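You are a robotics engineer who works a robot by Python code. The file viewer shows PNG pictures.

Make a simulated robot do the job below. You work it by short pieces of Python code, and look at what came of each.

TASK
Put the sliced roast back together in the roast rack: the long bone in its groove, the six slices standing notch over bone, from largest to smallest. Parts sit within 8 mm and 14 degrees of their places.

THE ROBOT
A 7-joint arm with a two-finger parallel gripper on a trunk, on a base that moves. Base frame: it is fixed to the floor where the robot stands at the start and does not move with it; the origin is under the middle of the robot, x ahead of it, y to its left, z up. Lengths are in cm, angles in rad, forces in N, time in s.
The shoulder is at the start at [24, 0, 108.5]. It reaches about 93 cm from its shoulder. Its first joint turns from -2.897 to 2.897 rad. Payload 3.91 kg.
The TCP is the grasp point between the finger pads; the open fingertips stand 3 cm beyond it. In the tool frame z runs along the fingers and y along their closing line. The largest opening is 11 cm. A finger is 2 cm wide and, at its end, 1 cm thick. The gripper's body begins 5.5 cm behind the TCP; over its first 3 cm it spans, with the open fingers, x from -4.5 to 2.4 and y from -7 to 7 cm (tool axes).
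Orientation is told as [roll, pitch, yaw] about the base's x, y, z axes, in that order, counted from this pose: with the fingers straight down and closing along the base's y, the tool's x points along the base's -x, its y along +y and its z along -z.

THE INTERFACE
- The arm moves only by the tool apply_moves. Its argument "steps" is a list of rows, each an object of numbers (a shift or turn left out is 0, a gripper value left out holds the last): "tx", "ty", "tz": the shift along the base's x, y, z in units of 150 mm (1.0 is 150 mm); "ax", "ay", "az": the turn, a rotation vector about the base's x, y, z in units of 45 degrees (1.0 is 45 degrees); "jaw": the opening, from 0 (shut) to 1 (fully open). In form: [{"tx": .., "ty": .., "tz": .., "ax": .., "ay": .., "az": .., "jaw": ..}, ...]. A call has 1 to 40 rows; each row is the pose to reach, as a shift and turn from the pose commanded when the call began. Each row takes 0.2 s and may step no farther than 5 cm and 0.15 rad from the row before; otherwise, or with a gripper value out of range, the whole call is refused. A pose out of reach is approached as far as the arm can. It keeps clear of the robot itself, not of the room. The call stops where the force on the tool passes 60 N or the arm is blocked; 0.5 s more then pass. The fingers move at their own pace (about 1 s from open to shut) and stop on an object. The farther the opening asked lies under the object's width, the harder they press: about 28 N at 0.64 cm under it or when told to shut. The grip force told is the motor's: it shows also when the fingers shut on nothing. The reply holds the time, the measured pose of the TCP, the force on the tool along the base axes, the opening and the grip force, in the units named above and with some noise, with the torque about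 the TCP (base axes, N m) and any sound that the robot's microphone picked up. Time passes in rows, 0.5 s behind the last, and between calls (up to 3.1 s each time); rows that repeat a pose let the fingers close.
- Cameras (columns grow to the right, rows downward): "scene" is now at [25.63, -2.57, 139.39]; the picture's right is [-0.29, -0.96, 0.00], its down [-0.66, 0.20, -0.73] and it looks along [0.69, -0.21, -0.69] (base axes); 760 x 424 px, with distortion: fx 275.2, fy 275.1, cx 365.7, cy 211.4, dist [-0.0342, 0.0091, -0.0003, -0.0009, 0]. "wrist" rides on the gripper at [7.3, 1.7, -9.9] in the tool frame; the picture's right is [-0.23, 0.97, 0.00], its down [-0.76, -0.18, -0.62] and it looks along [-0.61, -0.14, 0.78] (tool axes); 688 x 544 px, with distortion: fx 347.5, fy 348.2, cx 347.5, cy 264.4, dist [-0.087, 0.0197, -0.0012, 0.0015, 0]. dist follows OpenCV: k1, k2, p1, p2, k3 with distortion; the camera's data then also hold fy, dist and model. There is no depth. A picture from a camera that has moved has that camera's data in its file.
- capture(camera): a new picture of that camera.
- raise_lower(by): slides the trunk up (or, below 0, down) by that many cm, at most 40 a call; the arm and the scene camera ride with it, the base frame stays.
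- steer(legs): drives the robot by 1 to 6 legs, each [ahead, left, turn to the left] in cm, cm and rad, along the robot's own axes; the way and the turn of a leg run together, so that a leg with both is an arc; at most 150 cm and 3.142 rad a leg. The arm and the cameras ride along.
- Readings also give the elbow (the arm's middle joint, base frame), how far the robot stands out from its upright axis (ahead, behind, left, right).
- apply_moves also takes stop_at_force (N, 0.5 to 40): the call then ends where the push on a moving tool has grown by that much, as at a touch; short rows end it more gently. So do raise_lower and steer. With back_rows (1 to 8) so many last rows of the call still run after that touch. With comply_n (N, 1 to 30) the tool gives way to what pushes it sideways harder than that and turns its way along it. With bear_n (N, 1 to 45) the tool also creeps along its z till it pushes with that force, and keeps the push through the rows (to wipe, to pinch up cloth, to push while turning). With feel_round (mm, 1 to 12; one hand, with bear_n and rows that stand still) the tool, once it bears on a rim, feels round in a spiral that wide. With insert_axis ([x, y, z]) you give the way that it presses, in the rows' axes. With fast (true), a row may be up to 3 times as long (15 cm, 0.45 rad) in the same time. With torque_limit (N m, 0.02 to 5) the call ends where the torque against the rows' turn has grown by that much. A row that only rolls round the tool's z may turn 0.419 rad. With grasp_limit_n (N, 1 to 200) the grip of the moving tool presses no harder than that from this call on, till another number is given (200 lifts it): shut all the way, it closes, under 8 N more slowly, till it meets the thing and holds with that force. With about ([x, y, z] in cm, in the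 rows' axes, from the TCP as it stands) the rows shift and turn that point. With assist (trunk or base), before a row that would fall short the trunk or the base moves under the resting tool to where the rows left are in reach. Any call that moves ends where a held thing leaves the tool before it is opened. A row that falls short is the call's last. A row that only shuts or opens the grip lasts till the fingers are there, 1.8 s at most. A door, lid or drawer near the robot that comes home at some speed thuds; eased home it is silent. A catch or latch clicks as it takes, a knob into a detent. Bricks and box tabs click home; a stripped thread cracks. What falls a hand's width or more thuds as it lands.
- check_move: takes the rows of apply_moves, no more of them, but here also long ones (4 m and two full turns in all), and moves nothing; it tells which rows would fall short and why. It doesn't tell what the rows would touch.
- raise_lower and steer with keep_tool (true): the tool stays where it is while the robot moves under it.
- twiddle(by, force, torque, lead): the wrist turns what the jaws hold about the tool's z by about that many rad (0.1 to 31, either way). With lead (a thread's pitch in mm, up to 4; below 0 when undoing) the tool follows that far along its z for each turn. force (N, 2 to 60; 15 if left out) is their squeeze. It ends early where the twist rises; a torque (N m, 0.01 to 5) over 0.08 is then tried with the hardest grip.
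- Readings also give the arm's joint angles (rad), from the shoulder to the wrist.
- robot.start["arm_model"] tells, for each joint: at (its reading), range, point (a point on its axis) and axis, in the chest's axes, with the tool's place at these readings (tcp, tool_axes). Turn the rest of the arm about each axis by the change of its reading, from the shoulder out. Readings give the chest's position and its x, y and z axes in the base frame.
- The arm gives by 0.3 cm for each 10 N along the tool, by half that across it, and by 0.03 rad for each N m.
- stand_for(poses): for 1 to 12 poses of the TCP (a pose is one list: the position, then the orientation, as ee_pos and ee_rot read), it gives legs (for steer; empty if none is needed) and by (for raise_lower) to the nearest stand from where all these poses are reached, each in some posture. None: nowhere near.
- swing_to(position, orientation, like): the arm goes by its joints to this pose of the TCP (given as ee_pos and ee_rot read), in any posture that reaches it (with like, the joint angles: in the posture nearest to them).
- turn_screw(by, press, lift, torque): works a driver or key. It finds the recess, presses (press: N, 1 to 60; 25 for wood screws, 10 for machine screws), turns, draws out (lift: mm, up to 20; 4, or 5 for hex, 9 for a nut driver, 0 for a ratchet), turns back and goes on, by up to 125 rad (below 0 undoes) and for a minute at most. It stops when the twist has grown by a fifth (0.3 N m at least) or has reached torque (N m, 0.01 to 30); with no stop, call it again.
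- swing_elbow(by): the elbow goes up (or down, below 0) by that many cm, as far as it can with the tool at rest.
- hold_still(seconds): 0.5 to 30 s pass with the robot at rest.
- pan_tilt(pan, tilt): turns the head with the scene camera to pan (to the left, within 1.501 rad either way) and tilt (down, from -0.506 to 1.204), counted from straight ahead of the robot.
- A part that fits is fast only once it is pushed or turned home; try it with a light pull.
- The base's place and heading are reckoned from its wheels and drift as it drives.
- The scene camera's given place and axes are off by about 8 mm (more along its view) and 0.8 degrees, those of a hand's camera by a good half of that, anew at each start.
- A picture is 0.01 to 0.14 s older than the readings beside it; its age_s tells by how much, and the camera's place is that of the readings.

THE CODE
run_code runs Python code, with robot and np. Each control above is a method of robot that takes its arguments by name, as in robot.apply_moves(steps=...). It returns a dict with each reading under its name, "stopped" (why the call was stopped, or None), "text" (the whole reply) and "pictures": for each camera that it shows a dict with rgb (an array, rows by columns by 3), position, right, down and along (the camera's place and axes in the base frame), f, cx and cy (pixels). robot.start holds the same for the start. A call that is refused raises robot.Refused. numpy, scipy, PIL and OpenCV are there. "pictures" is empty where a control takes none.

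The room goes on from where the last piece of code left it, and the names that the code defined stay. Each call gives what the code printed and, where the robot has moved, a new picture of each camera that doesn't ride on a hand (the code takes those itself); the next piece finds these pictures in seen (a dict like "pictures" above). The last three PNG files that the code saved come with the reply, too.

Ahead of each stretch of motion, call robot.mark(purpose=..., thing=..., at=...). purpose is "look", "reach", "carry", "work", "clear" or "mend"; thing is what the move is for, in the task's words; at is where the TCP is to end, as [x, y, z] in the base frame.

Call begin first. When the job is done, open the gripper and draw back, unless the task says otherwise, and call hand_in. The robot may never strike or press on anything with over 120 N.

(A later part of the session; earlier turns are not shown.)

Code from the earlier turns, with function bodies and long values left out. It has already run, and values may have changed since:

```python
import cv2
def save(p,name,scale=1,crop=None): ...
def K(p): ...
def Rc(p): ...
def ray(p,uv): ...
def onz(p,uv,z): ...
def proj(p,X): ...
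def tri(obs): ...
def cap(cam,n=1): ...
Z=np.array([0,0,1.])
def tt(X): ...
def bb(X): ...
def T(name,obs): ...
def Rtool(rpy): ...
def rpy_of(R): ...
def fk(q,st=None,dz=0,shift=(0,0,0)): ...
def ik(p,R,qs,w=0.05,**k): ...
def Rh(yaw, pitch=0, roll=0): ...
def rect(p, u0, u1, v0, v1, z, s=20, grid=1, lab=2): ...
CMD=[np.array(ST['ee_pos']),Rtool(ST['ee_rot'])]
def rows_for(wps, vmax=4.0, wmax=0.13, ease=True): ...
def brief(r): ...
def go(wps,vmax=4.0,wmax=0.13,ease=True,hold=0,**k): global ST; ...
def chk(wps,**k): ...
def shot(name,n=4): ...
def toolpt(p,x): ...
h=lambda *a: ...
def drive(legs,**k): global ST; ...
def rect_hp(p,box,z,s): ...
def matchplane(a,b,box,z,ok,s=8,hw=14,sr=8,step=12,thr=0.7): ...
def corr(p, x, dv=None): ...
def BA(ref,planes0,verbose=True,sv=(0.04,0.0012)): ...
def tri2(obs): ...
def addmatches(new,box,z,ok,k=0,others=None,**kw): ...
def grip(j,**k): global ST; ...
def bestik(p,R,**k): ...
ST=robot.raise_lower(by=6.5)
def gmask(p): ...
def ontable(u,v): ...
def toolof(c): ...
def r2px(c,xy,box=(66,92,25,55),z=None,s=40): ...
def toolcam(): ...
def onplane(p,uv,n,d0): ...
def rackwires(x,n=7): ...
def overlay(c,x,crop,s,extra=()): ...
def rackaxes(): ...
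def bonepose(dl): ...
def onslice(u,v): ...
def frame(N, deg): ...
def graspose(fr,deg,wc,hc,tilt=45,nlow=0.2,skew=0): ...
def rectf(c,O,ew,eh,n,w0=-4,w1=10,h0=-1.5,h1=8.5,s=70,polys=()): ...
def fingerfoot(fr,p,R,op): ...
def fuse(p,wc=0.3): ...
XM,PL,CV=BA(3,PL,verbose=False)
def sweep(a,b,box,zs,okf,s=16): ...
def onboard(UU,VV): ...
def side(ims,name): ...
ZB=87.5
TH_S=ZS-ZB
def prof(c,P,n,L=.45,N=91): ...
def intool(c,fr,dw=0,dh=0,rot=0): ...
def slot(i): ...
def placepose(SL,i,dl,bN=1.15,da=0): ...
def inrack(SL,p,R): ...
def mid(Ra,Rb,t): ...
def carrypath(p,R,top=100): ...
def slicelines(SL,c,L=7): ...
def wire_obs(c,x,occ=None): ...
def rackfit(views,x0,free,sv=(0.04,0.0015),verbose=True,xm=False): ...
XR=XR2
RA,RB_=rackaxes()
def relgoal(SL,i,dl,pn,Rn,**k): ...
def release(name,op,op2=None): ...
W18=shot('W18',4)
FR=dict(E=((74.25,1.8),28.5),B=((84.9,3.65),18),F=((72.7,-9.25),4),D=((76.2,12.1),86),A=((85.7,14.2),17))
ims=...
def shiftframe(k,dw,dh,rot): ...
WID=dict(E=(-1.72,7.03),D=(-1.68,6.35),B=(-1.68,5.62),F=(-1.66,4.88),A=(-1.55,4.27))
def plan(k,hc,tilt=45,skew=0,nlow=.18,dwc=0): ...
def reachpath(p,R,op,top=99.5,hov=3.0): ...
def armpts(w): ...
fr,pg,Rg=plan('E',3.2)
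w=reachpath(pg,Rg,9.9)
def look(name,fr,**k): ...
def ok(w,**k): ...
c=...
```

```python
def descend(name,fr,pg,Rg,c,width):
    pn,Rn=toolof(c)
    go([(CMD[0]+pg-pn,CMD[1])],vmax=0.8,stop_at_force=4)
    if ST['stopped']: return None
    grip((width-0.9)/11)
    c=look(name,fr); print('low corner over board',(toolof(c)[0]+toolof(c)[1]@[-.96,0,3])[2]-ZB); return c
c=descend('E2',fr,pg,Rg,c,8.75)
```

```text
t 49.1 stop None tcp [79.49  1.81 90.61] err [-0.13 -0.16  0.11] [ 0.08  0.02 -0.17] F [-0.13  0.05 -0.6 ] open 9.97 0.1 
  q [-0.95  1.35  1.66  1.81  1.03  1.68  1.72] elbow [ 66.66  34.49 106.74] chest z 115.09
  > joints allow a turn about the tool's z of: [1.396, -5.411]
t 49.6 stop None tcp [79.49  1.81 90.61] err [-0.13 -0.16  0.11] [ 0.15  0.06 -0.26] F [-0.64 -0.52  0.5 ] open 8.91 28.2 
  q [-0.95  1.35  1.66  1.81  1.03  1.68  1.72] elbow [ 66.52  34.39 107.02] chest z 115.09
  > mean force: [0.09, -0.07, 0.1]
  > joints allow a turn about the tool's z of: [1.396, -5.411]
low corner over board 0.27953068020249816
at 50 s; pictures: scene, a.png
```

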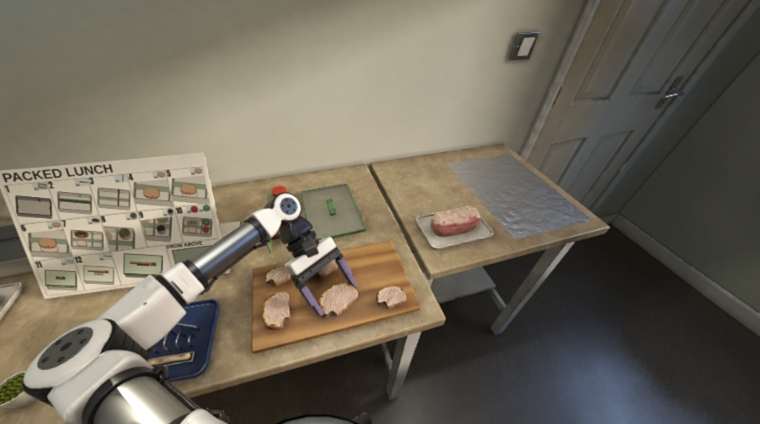

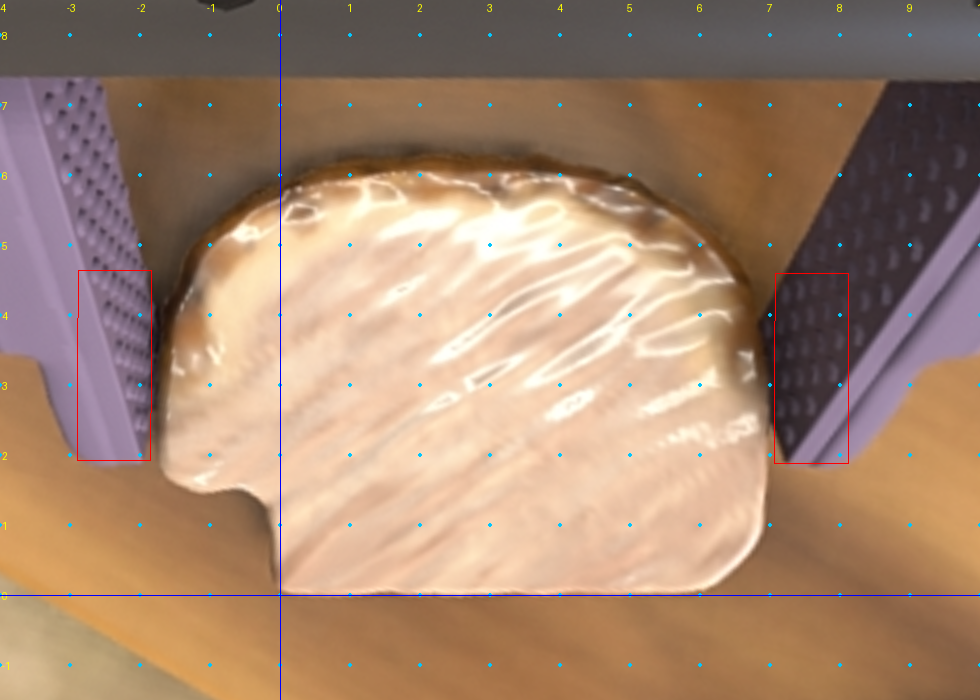

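```python
def slicemask(SL,c,k):
    p,R=toolof(c);Ot,Mt=SL; w0,w1=WID[k]
    P=np.array([(w,h_,n) for w in(w0-.3,w1+.3) for h_ in(-.2,7) for n in (0,TH_S)])
    return cv2.convexHull(proj(c,p+(Ot+P@Mt.T)@R.T).astype(np.int32))[:,0]
def rackview(name,SL,k):
    p=shot(name,5);p['stand']=3;fuse(p); p['extra']=slicemask(SL,corr(p,XM),k); c=corr(p,XM)
    x,cs=rackfit([c],XR,[5],sv=(0.06,0.0015),verbose=False); n=len(wire_obs(c,XR))
    # keep the rack as it is, and put what is left of the offset on the camera
    c2=dict(cs[0]); c2['position']=c2['position']-(x[5]-XR[5])*RA*0.0
    print('edges',n,'a0 shift',round(x[5]-XR[5],2),'cam shift',tt(c2['position']-c['position']))
    print('by readings',inrack(SL,*toolof(c)))
    overlay(c,XR,(150,0,550,330),3,slicelines(SL,c,WID[k][1]-.8)).save('a.png'); return c
def carry(name,k,SL,i,hov,top=100):
    p,R=placepose(SL,i,hov); w=carrypath(p,R,top)
    if not ok(w,vmax=[2,4,4,3.5,1.5]): return None
    robot.mark(purpose='carry',thing=name,at=placepose(SL,i,0)[0].tolist())
    go(w,vmax=[2,4,4,3.5,1.5]); print('slot',slot(i))
    return rackview(k+'3',SL,k)
SL=intool(c,fr,-.08,.03,0)
c=carry('second largest slice','E',SL,1,4.8)
```

```text
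t 53.7 stop None tcp [79.07 39.15 96.14] err [-0.02 -0.04  0.15] [-0.18  0.34 -0.1 ] F [-0.55 -0.25 -0.3 ] open 8.9 28.1 
  q [-1.48  1.92  1.89  2.22  2.11  1.59  0.88] elbow [ 49.56  41.77 125.95] chest z 114.91
  > joints allow a turn about the tool's z of: [0.524, -4.189]
slot 3.2735407616690035
edges 7 a0 shift 0.08 cam shift [-0.04 -0.   -0.02]
by readings (array([3.21, 1.1 , 4.9 ]), array([-0.32,  0.18,  0.09]))
at 54 s; pictures: scene, a.png
```

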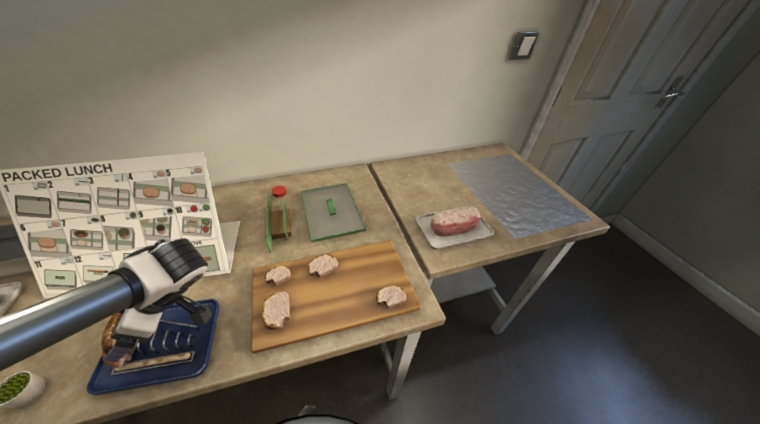

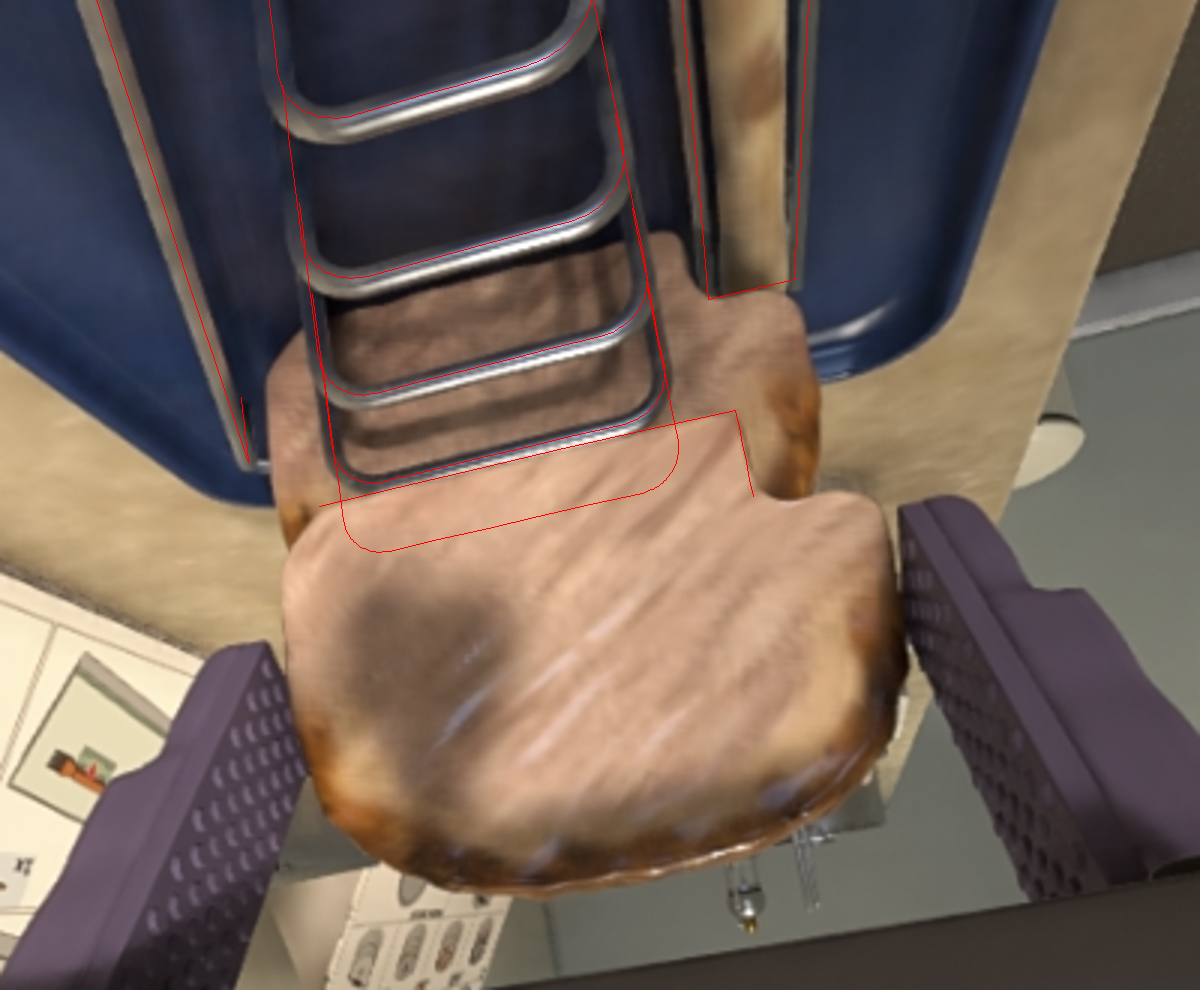

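```python
def insert(k,SL,i,c,hov,da=0,bN=1.15,end=-.08):
    pn,Rn=toolof(c)
    go([relgoal(SL,i,hov-.5,pn,Rn,da=da,bN=bN),relgoal(SL,i,end,pn,Rn,da=da,bN=bN)],vmax=[.4,.7],stop_at_force=4)
    c=rackview(k+'4',SL,k); return c,inrack(SL,*toolof(c))[0]
c,o=insert('E',SL,1,c,4.8)
if o[2]<0.4:
    release('second largest slice',9.6)
    p=shot('E5',4);p['stand']=3;fuse(p); overlay(corr(p,XM),XR,(150,0,550,330),3).save('b.png')
```

```text
t 56.6 stop stopped in row 9: the force on the tool changed by as much as was asked; the commanded pose now lies on the row's line, as far along as the tool got tcp [79.07 39.1  91.35] err [-0.05 -0.14  0.33] [ 0.14  0.14 -0.16] F [-0.11  0.72  1.5 ] open 8.9 28.0 
  q [-1.44  1.84  2.    2.19  2.22  1.58  0.81] elbow [ 50.93  42.06 123.36] chest z 114.9
  > joints allow a turn about the tool's z of: [1.396, -4.189]
  > stopped in row 9: the force on the tool changed by as much as was asked; the commanded pose now lies on the row's line, as far along as the tool got
edges 4 a0 shift -0.01 cam shift [-0.02  0.   -0.02]
by readings (array([3.21, 1.16, 0.16]), array([ 0.15, -0.29,  0.06]))
t 57.6 stop None tcp [79.   38.96 91.31] err [-0.07 -0.14 -0.04] [0. 0. 0.] F [-0.38  0.59 -0.3 ] open 9.62 0.0 
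  q [-1.44  1.84  2.    2.2   2.21  1.58  0.81] elbow [ 51.31  41.97 123.41] chest z 114.91
  > mean force: [0.53, 0.65, 0.17]
  > joints allow a turn about the tool's z of: [1.396, -4.189]
t 59.0 stop None tcp [78.51 35.59 97.27] err [-0.18  0.02 -0.1 ] [0. 0. 0.] F [-0.37 -0.39  0.3 ] open 9.62 0.0 
  q [-1.44  1.94  1.85  2.29  2.06  1.66  0.8 ] elbow [ 51.26  40.95 127.05] chest z 114.91
  > joints allow a turn about the tool's z of: [0.349, -4.014]
at 59 s; pictures: scene, a.png, b.png
```

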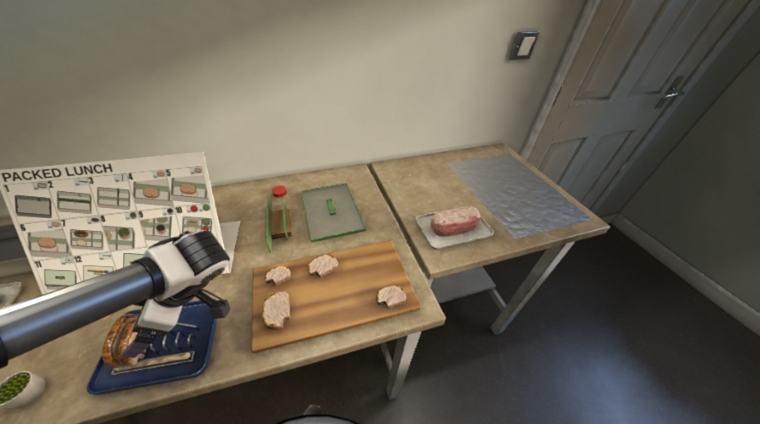

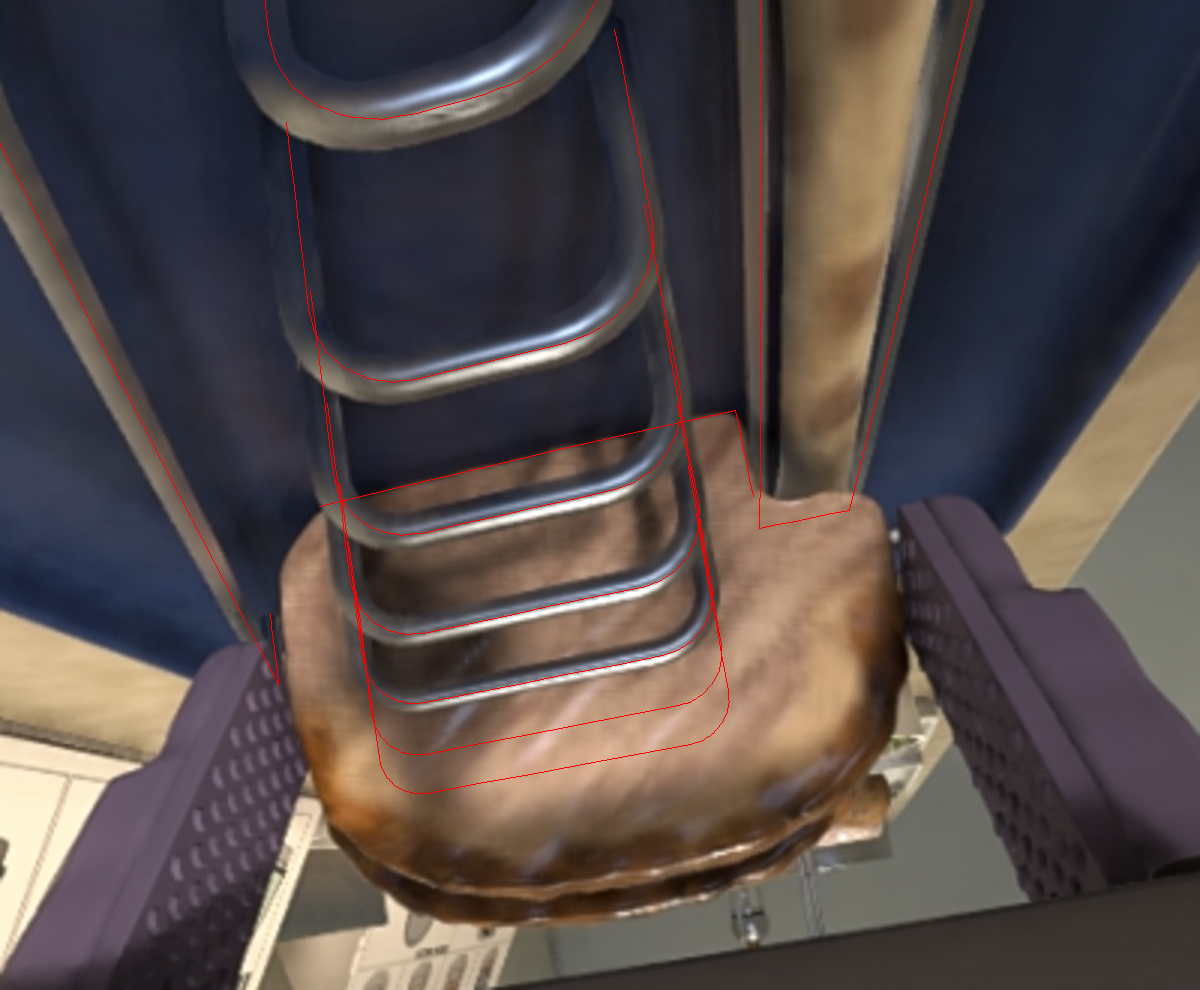

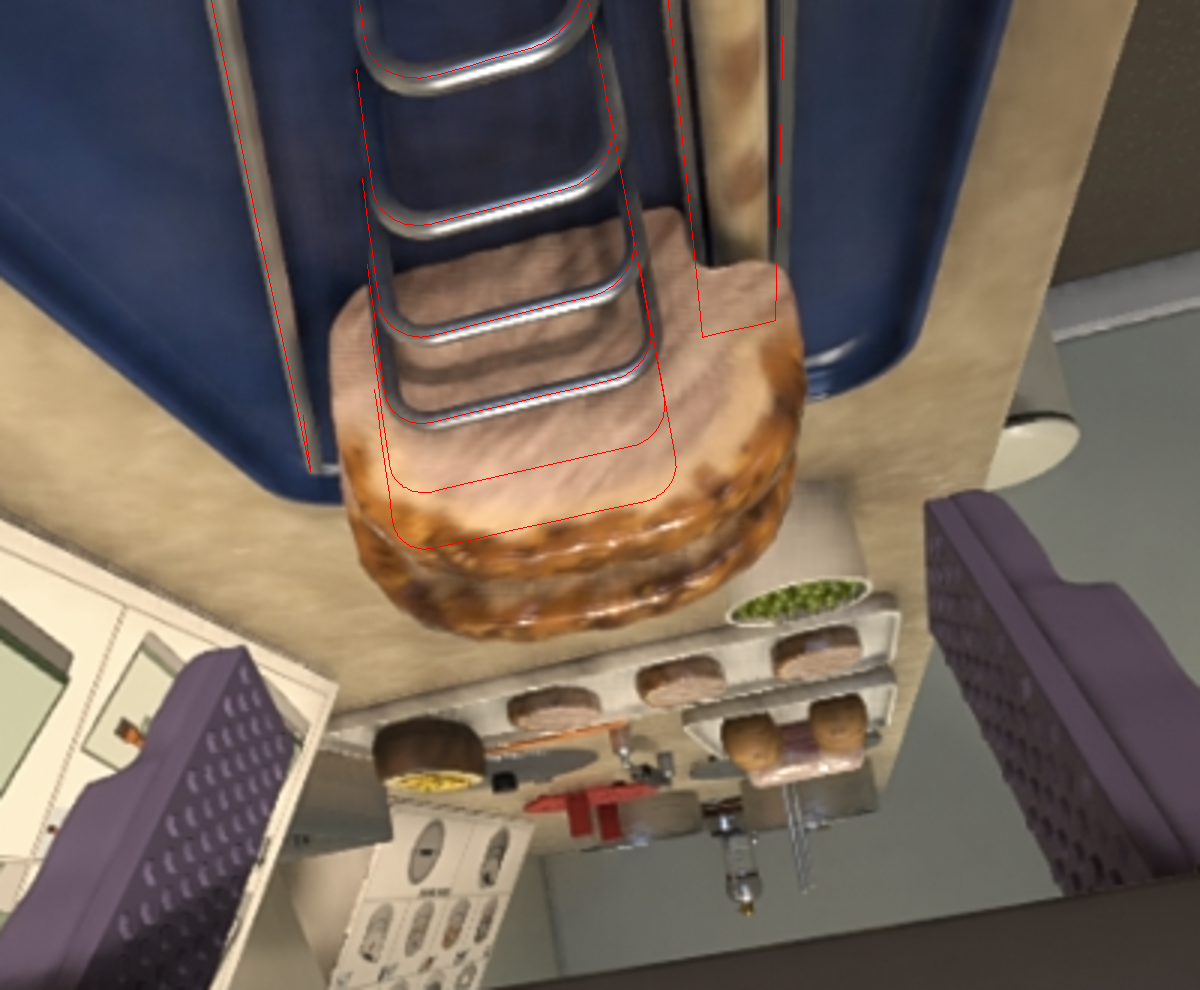

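```python
fr,pg,Rg=plan('D',3.05)
w=reachpath(pg,Rg,9.1,top=98.5); armpts(w)
if ok(w,vmax=[4,4,2.5]):
    robot.mark(purpose='reach',thing='third slice',at=pg.tolist())
    go(w,vmax=[4,4,2.5]); c=look('D1',fr)
```

```text
[-1.54  1.81  1.6   2.23  1.66  1.58  0.97] 0.0 elbow [ 48.02  42.74 123.35] wrist [ 78.06  23.31 117.97]
[-1.58  1.39  1.49  2.07  1.15  1.49  1.15] 0.0 elbow [ 46.41  43.38 108.69] wrist [ 79.76  30.38 113.96]
[-1.59  1.25  1.56  2.04  1.12  1.43  1.21] 0.0 elbow [ 46.07  42.14 103.62] wrist [ 80.02  30.41 107.98]
t 62.2 stop None tcp [79.01 15.74 93.41] err [ 0.   -0.22 -0.07] [-0.09  0.09 -0.14] F [-0.38  0.82 -0.2 ] open 9.12 0.1 
  q [-1.59  1.3   1.6   2.04  1.09  1.38  1.23] elbow [ 46.07  42.79 105.29] chest z 114.96
  > joints allow a turn about the tool's z of: [1.92, -3.491]
at 62 s; pictures: scene, a.png
```

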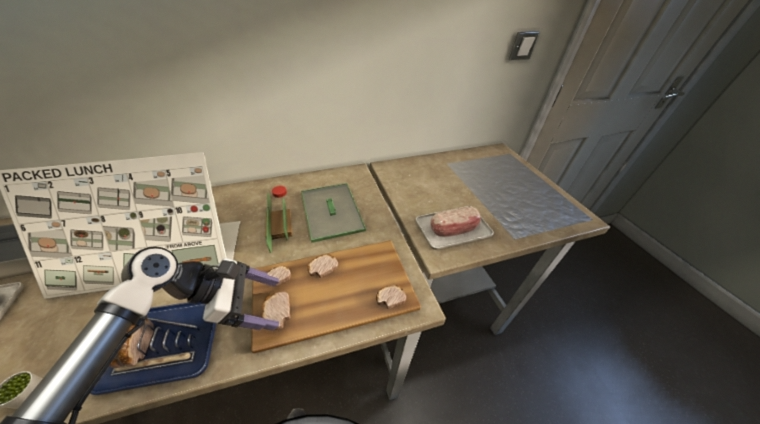

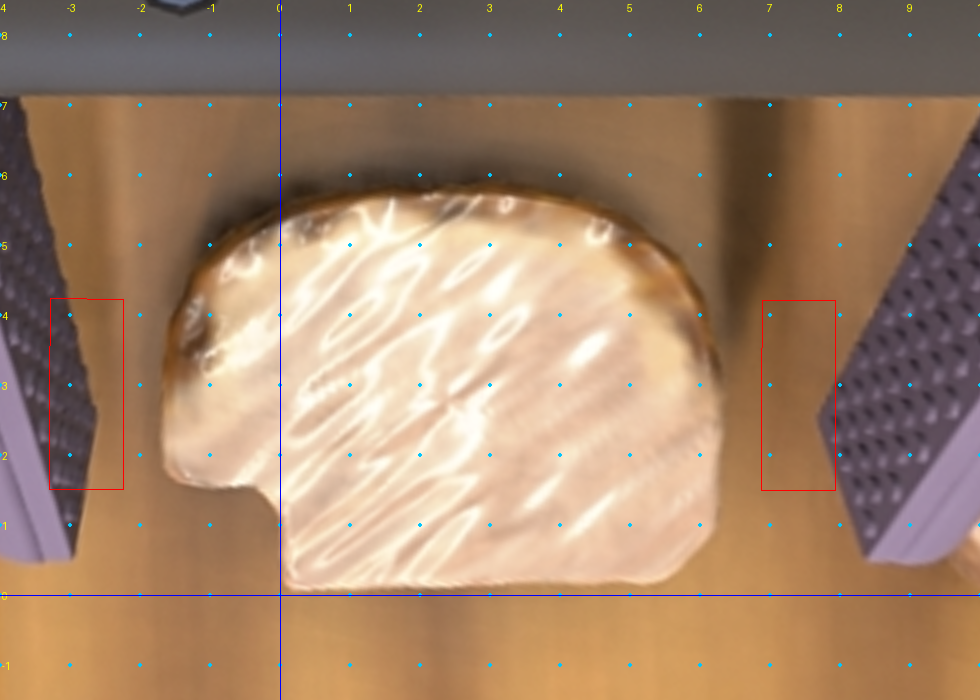

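```python
def descend(name,fr,pg,Rg,c,width):
    pn,Rn=toolof(c)
    go([(CMD[0]+pg-pn,Rg@Rn.T@CMD[1])],vmax=0.8,stop_at_force=4)
    if ST['stopped']: return None
    grip((width-0.9)/11)
    c=look(name,fr); print('low corner over board',(toolof(c)[0]+toolof(c)[1]@[-.96,0,3])[2]-ZB); return c
shiftframe('D',.03,.07,1.3); fr,pg,Rg=plan('D',3.05)
c=descend('D2',fr,pg,Rg,c,8.0)
```

```text
t 64.0 stop None tcp [79.03 16.23 90.44] err [ 0.06 -0.04 -0.07] [-0.16  0.14  0.09] F [ 0.88 -0.48 -0.5 ] open 9.12 0.1 
  q [-1.61  1.26  1.66  2.03  1.14  1.35  1.26] elbow [ 45.04  42.44 103.94] chest z 114.96
  > joints allow a turn about the tool's z of: [1.745, -5.236]
t 64.7 stop None tcp [79.03 16.23 90.44] err [ 0.06 -0.04 -0.07] [-0.16  0.22  0.  ] F [-0.14 -0.17 -0.2 ] open 8.15 28.3 
  q [-1.61  1.26  1.66  2.03  1.14  1.35  1.26] elbow [ 45.04  42.44 103.94] chest z 114.96
  > mean force: [0.36, 0.22, 0.22]
  > joints allow a turn about the tool's z of: [1.745, -5.236]
low corner over board 0.14294446065450472
at 65 s; pictures: scene, a.png
```

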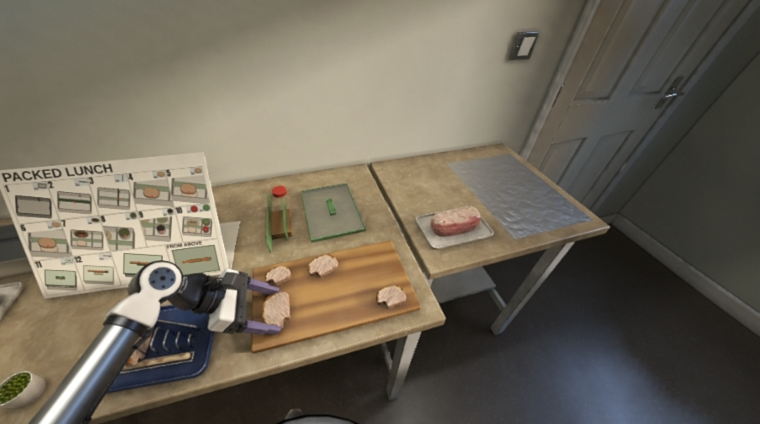

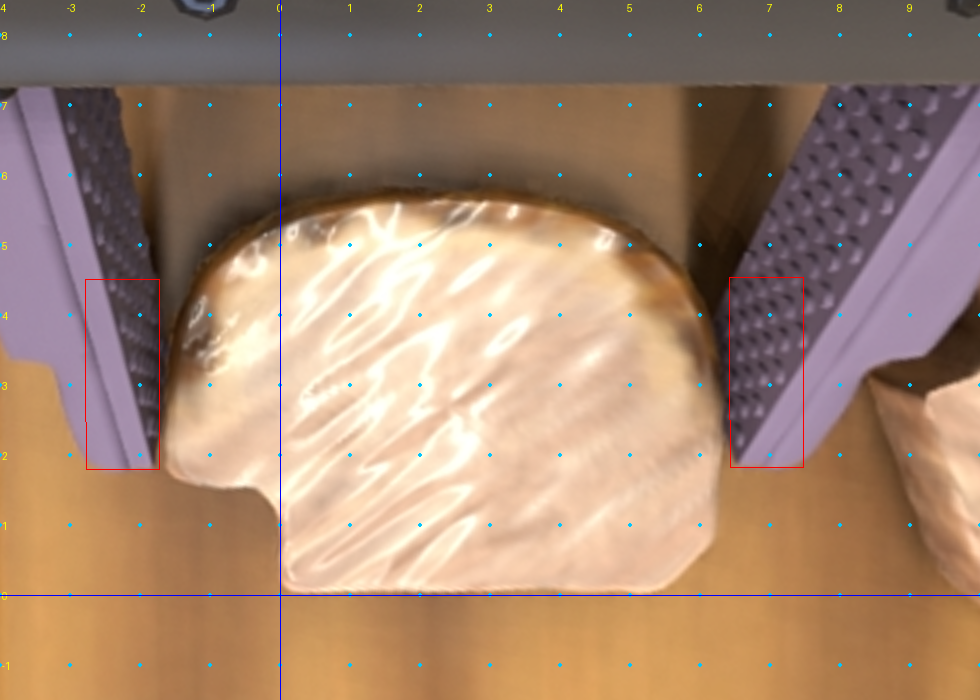

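```python
SL=intool(c,fr,0.0,.03,0.1)
c=carry('third slice','D',SL,2,4.5,top=98.5)
```

```text
t 68.3 stop None tcp [78.43 37.09 95.57] err [-0.09 -0.09 -0.02] [-0.06  0.05 -0.06] F [ 0.6  -0.83 -0.3 ] open 8.15 27.7 
  q [-1.46  1.93  1.9   2.26  2.1   1.61  0.81] elbow [ 50.66  41.61 126.5 ] chest z 114.87
  > joints allow a turn about the tool's z of: [0.524, -4.014]
slot 1.0778469205563346
edges 8 a0 shift -0.06 cam shift [-0.05  0.01 -0.01]
by readings (array([0.97, 1.1 , 4.49]), array([-0.07,  0.07,  0.04]))
at 68 s; pictures: scene, a.png
```

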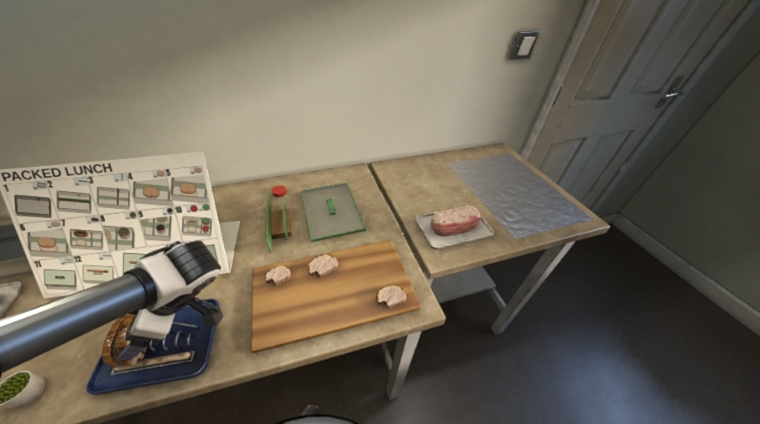

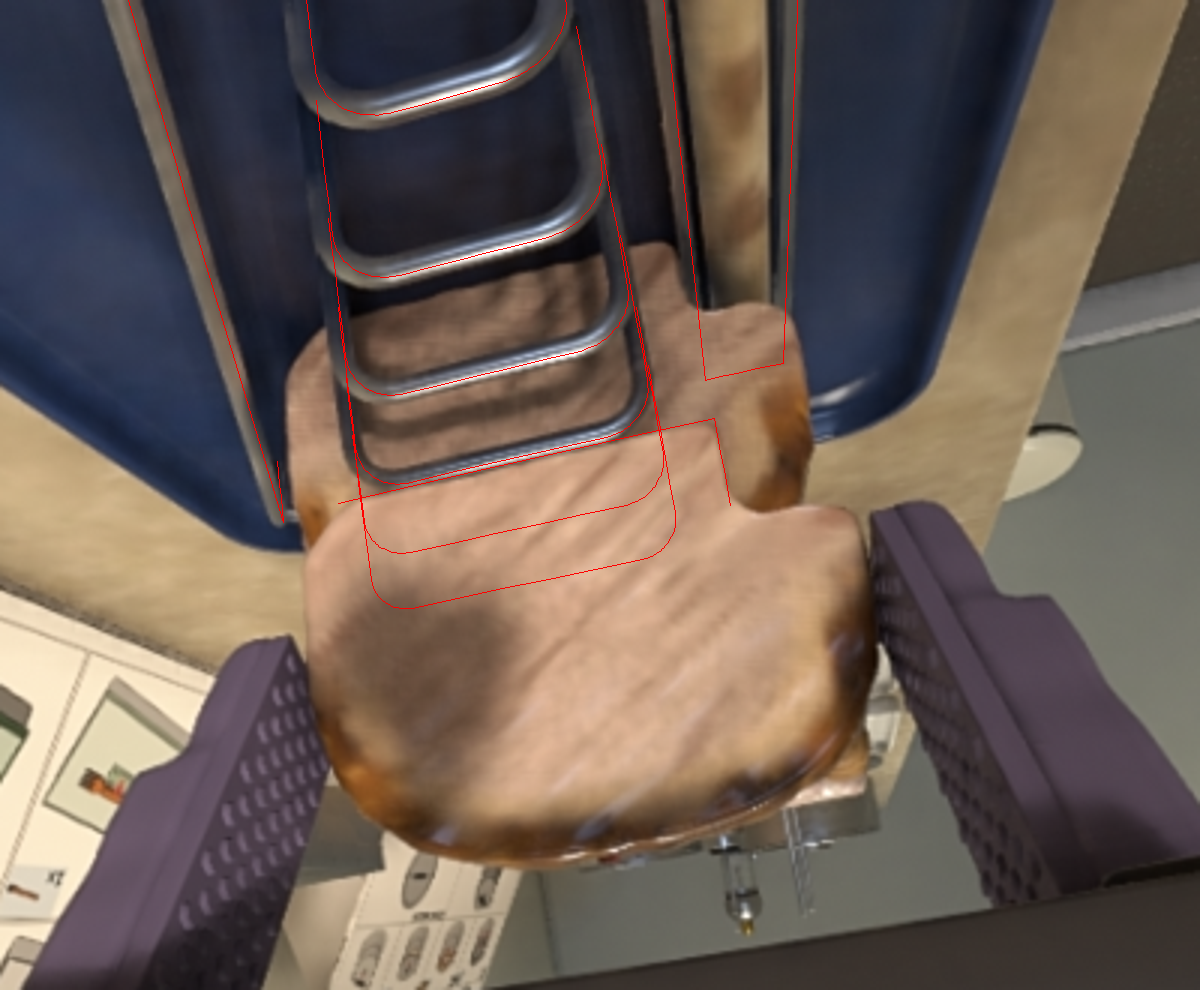

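```python
c,o=insert('D',SL,2,c,4.5,da=-.02,bN=1.22,end=0.0)
if o[2]<0.4:
    release('third slice',8.85)
    p=shot('D5',4);p['stand']=3;fuse(p); overlay(corr(p,XM),XR,(150,0,550,330),3).save('b.png')
```

```text
t 71.1 stop stopped in row 8: the force on the tool changed by as much as was asked; the commanded pose now lies on the row's line, as far along as the tool got tcp [78.64 37.16 91.22] err [ 0.   -0.1   0.11] [-0.11  0.21  0.1 ] F [0.5  0.34 0.5 ] open 8.15 28.5 
  q [-1.41  1.86  2.01  2.23  2.19  1.59  0.76] elbow [ 51.95  41.78 124.06] chest z 114.87
  > joints allow a turn about the tool's z of: [1.571, -4.189]
  > stopped in row 8: the force on the tool changed by as much as was asked; the commanded pose now lies on the row's line, as far along as the tool got
edges 1 a0 shift -0.03 cam shift [-0.  0. -0.]
by readings (array([1.1 , 1.27, 0.12]), array([-0.15,  0.04, -0.1 ]))
t 71.9 stop None tcp [78.64 37.16 91.22] err [0. 0. 0.] [0. 0. 0.] F [-0.03  0.54  0.1 ] open 8.88 0.0 
  q [-1.41  1.86  2.01  2.23  2.19  1.59  0.76] elbow [ 51.95  41.78 124.06] chest z 114.87
  > mean force: [-0.15, -0.12, -0.15]
  > joints allow a turn about the tool's z of: [1.571, -4.189]
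t 73.4 stop None tcp [78.29 33.78 97.26] err [ 0.02  0.14 -0.  ] [ 0.12  0.03 -0.25] F [0.11 0.49 0.2 ] open 8.88 0.1 
  q [-1.41  1.95  1.85  2.31  2.02  1.67  0.75] elbow [ 52.24  40.76 127.31] chest z 114.87
  > joints allow a turn about the tool's z of: [0.349, -3.84]
at 73 s; pictures: scene, a.png, b.png
```

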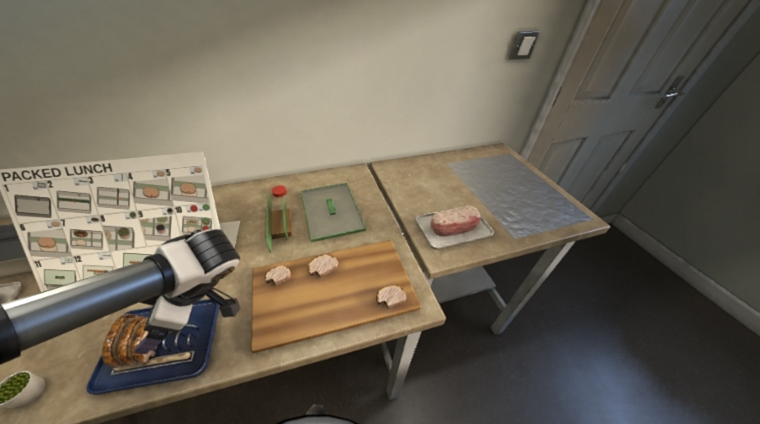

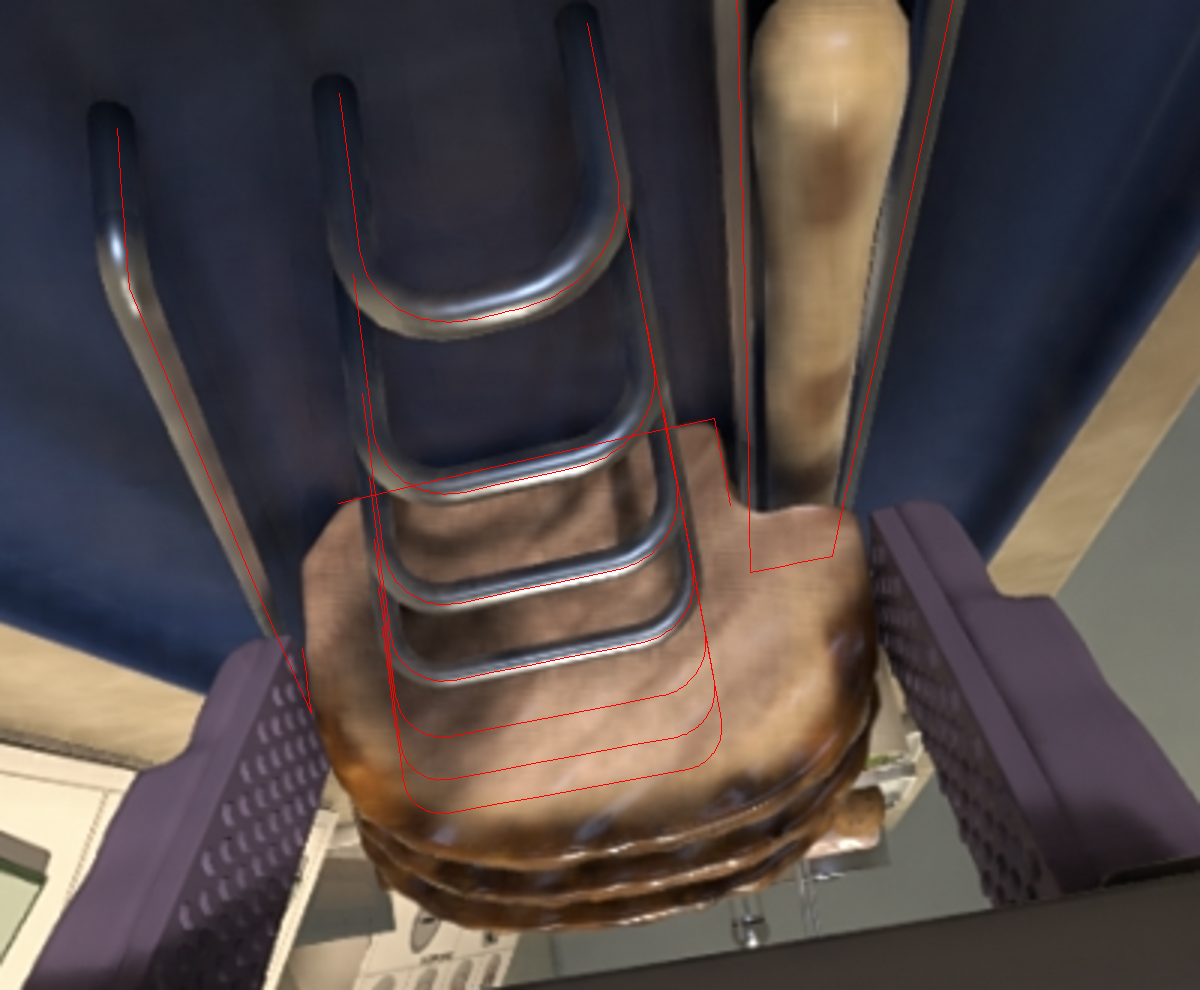

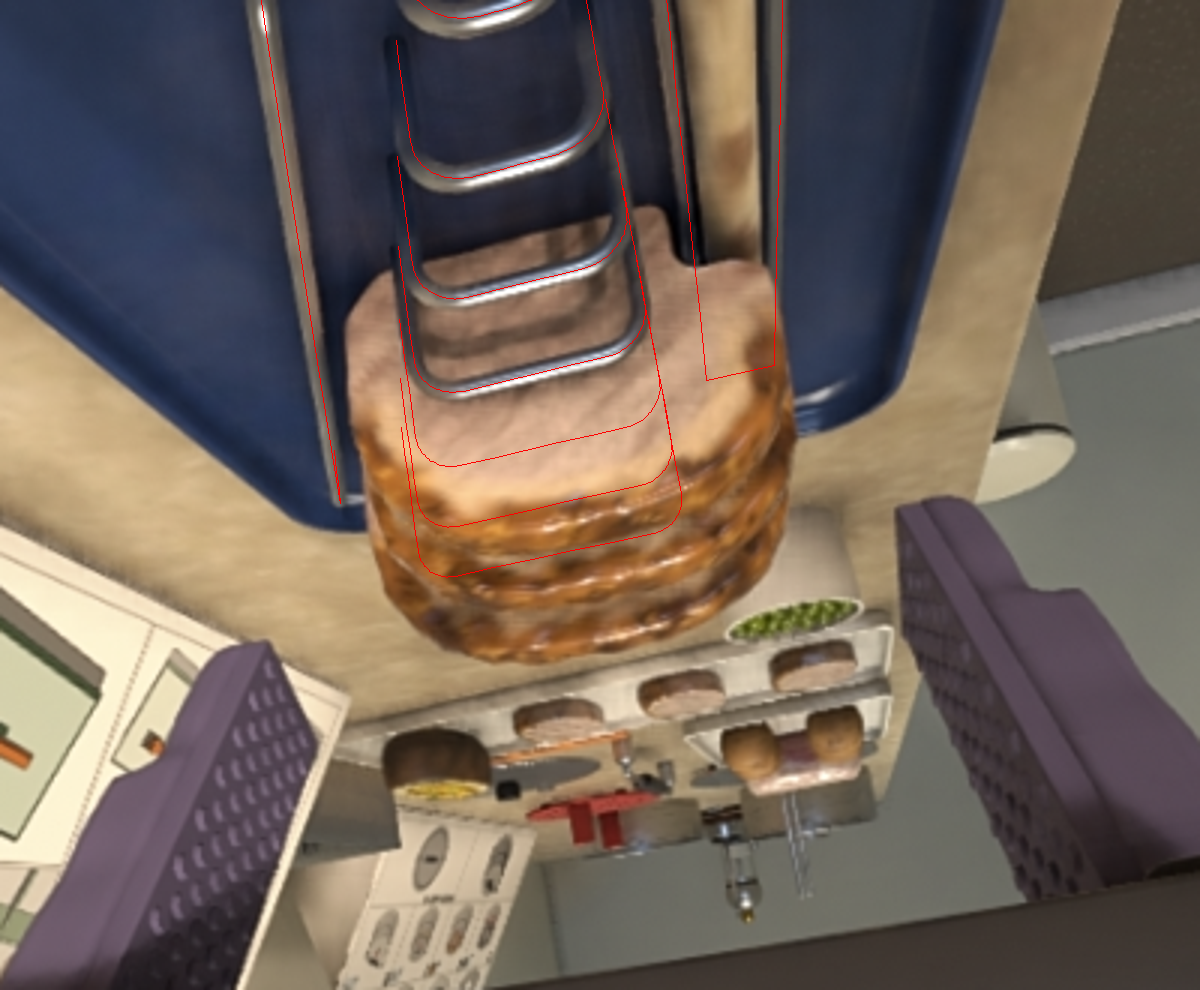

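```python
fr,pg,Rg=plan('B',2.75,skew=4)
w=reachpath(pg,Rg,8.5,top=98.5); armpts(w+[(pg,Rg)])
if ok(w,vmax=[4,4,2.5]):
    robot.mark(purpose='reach',thing='fourth slice',at=pg.tolist())
    go(w,vmax=[4,4,2.5]); c=look('B1',fr)
```

```text
[-1.3   1.84  1.64  2.16  1.61  1.67  1.17] 0.0 elbow [ 55.83  40.57 124.32] wrist [ 82.38  16.95 117.55]
[-0.85  1.48  1.51  1.57  1.09  1.9   1.79] 0.0 elbow [ 69.39  32.77 111.81] wrist [ 98.92  11.95 113.71]
[-0.7   1.38  1.52  1.37  1.05  1.94  1.95] 0.0 elbow [ 72.5   28.14 108.23] wrist [102.94   8.58 107.98]
[-0.7   1.34  1.55  1.35  1.09  1.91  1.98] 0.0 elbow [ 72.37  27.83 106.85] wrist [102.94   8.58 104.98]
t 77.0 stop None tcp [89.37  3.24 93.39] err [-0.13  0.1  -0.09] [ 0.27  0.21 -0.04] F [-0.59 -0.38  0.2 ] open 8.47 0.1 
  q [-0.7   1.54  1.7   1.38  0.88  1.82  2.03] elbow [ 73.04  28.33 112.85] chest z 113.95
  > joints allow a turn about the tool's z of: [1.047, -5.411]
at 77 s; pictures: scene, a.png
```

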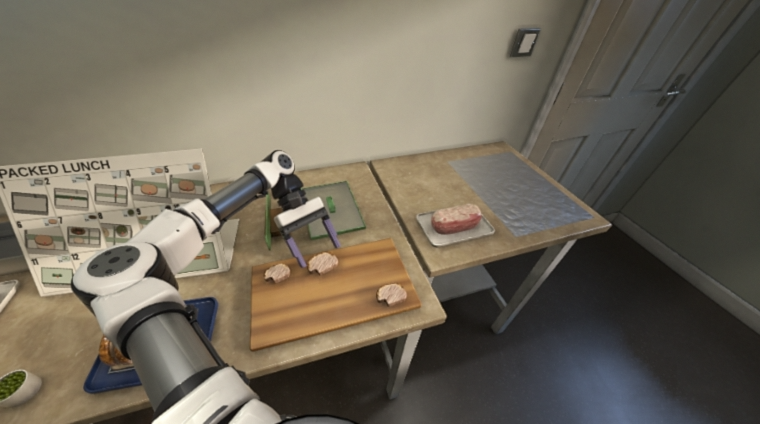

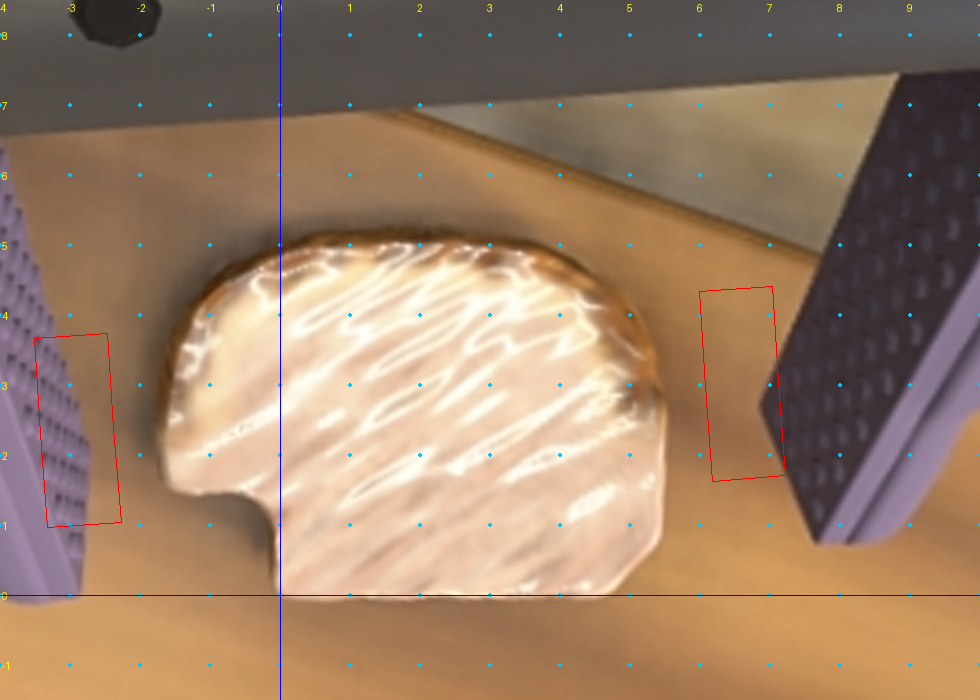

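```python
shiftframe('B',-.07,-.05,.2); fr,pg,Rg=plan('B',2.75,skew=4)
c=descend('B2',fr,pg,Rg,c,7.3)
S9=cap('scene',4); save(S9,'s.png',5,(170,120,420,330))
```

```text
t 78.7 stop None tcp [89.59  3.26 90.45] err [ 0.06  0.13 -0.05] [ 0.22 -0.07 -0.  ] F [-0.54 -0.03  0.  ] open 8.47 0.0 
  q [-0.69  1.5   1.72  1.36  0.93  1.79  2.06] elbow [ 73.05  28.31 110.88] chest z 113.95
  > joints allow a turn about the tool's z of: [1.047, -5.585]
t 79.5 stop None tcp [89.58  3.27 90.44] err [ 0.06  0.14 -0.06] [ 0.24 -0.12 -0.  ] F [-0.14 -0.17 -0.3 ] open 7.39 28.1 
  q [-0.69  1.5   1.72  1.36  0.93  1.79  2.06] elbow [ 73.05  28.31 110.88] chest z 113.95
  > mean force: [-0.21, 0.29, 0.18]
  > joints allow a turn about the tool's z of: [1.047, -5.585]
low corner over board 0.1410360742862622
at 79 s; pictures: scene, a.png, s.png
```

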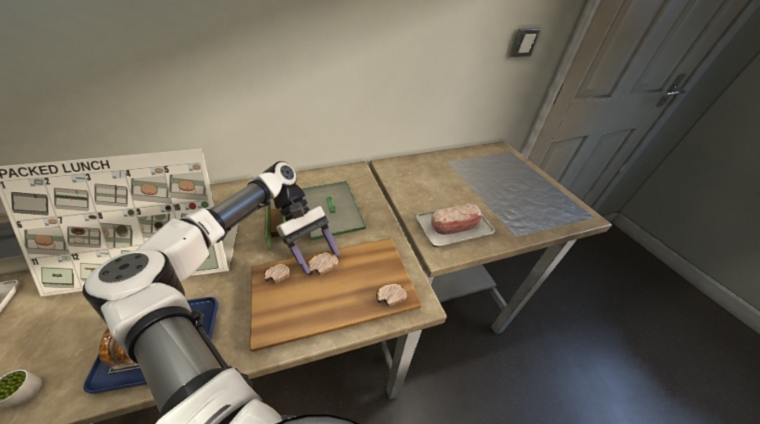

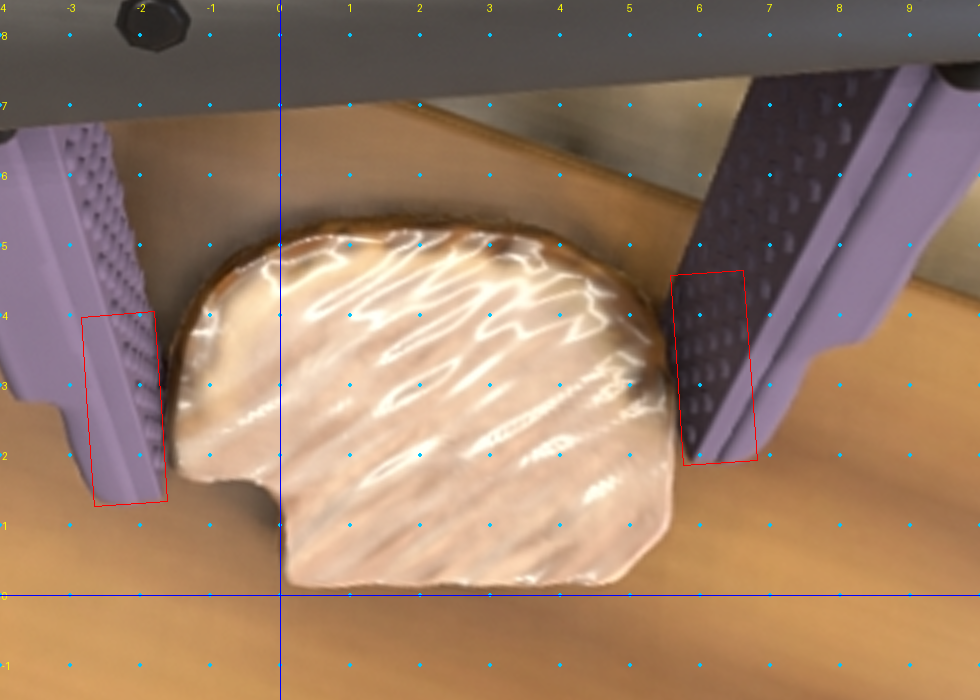

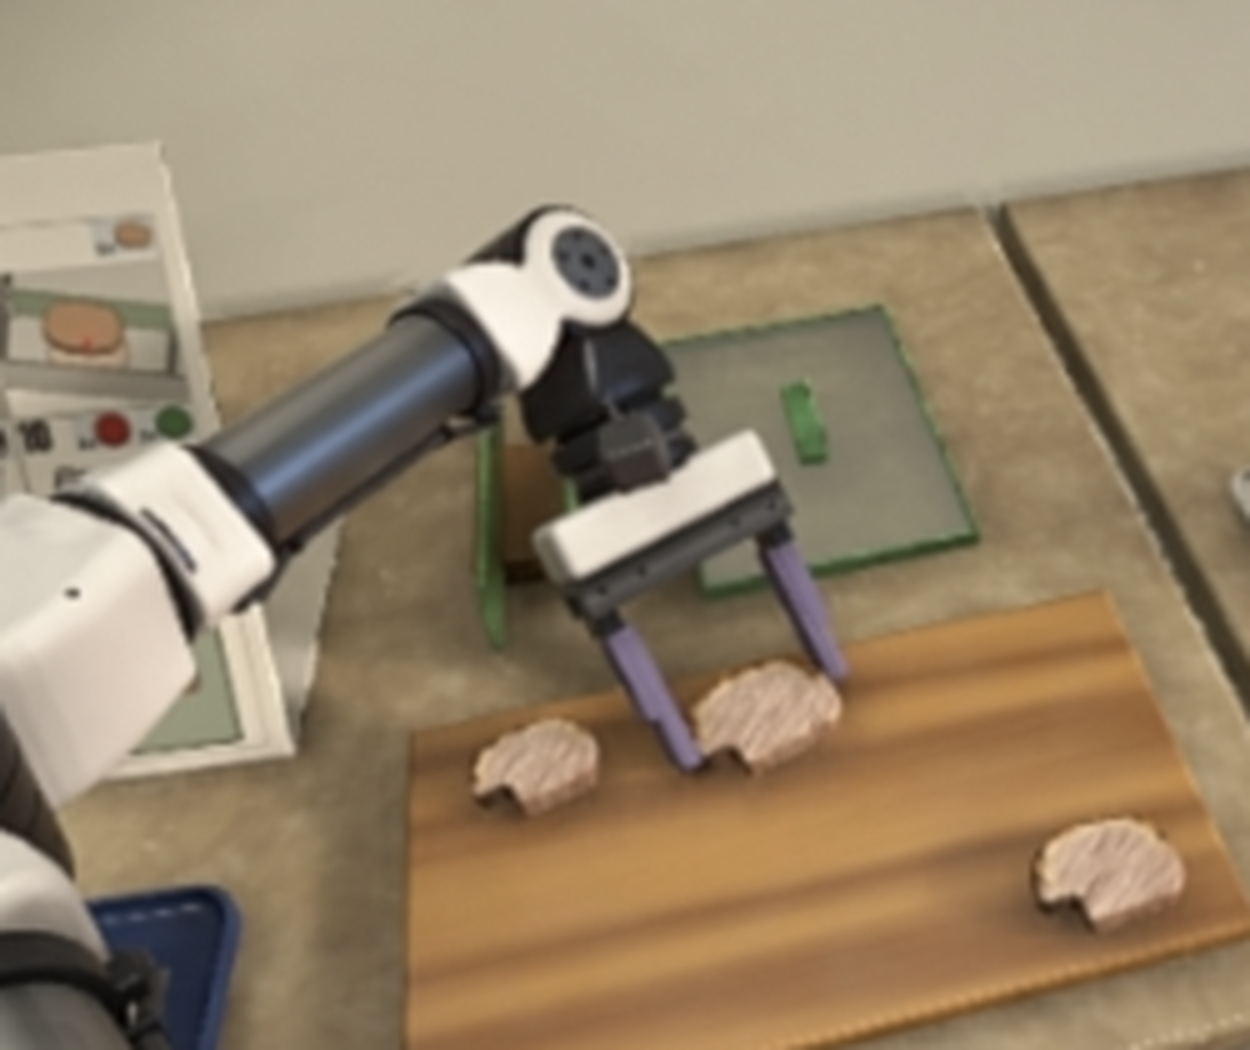

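```python
SL=intool(c,fr,0.09,.12,0.5)
c=carry('fourth slice','B',SL,3,4.2,top=98.5)
```

```text
t 83.7 stop None tcp [77.73 35.21 94.97] err [-0.02  0.15  0.01] [-0.18  0.21 -0.04] F [-0.42 -0.52 -0.3 ] open 7.39 27.7 
  q [-1.46  1.93  1.89  2.33  2.13  1.63  0.72] elbow [ 50.37  41.31 125.81] chest z 113.98
  > joints allow a turn about the tool's z of: [0.349, -4.014]
slot -1.1178469205563346
edges 7 a0 shift 0.12 cam shift [ 0. -0.  0.]
by readings (array([-0.98,  1.1 ,  4.23]), array([-0.19,  0.15,  0.  ]))
at 84 s; pictures: scene, a.png
```

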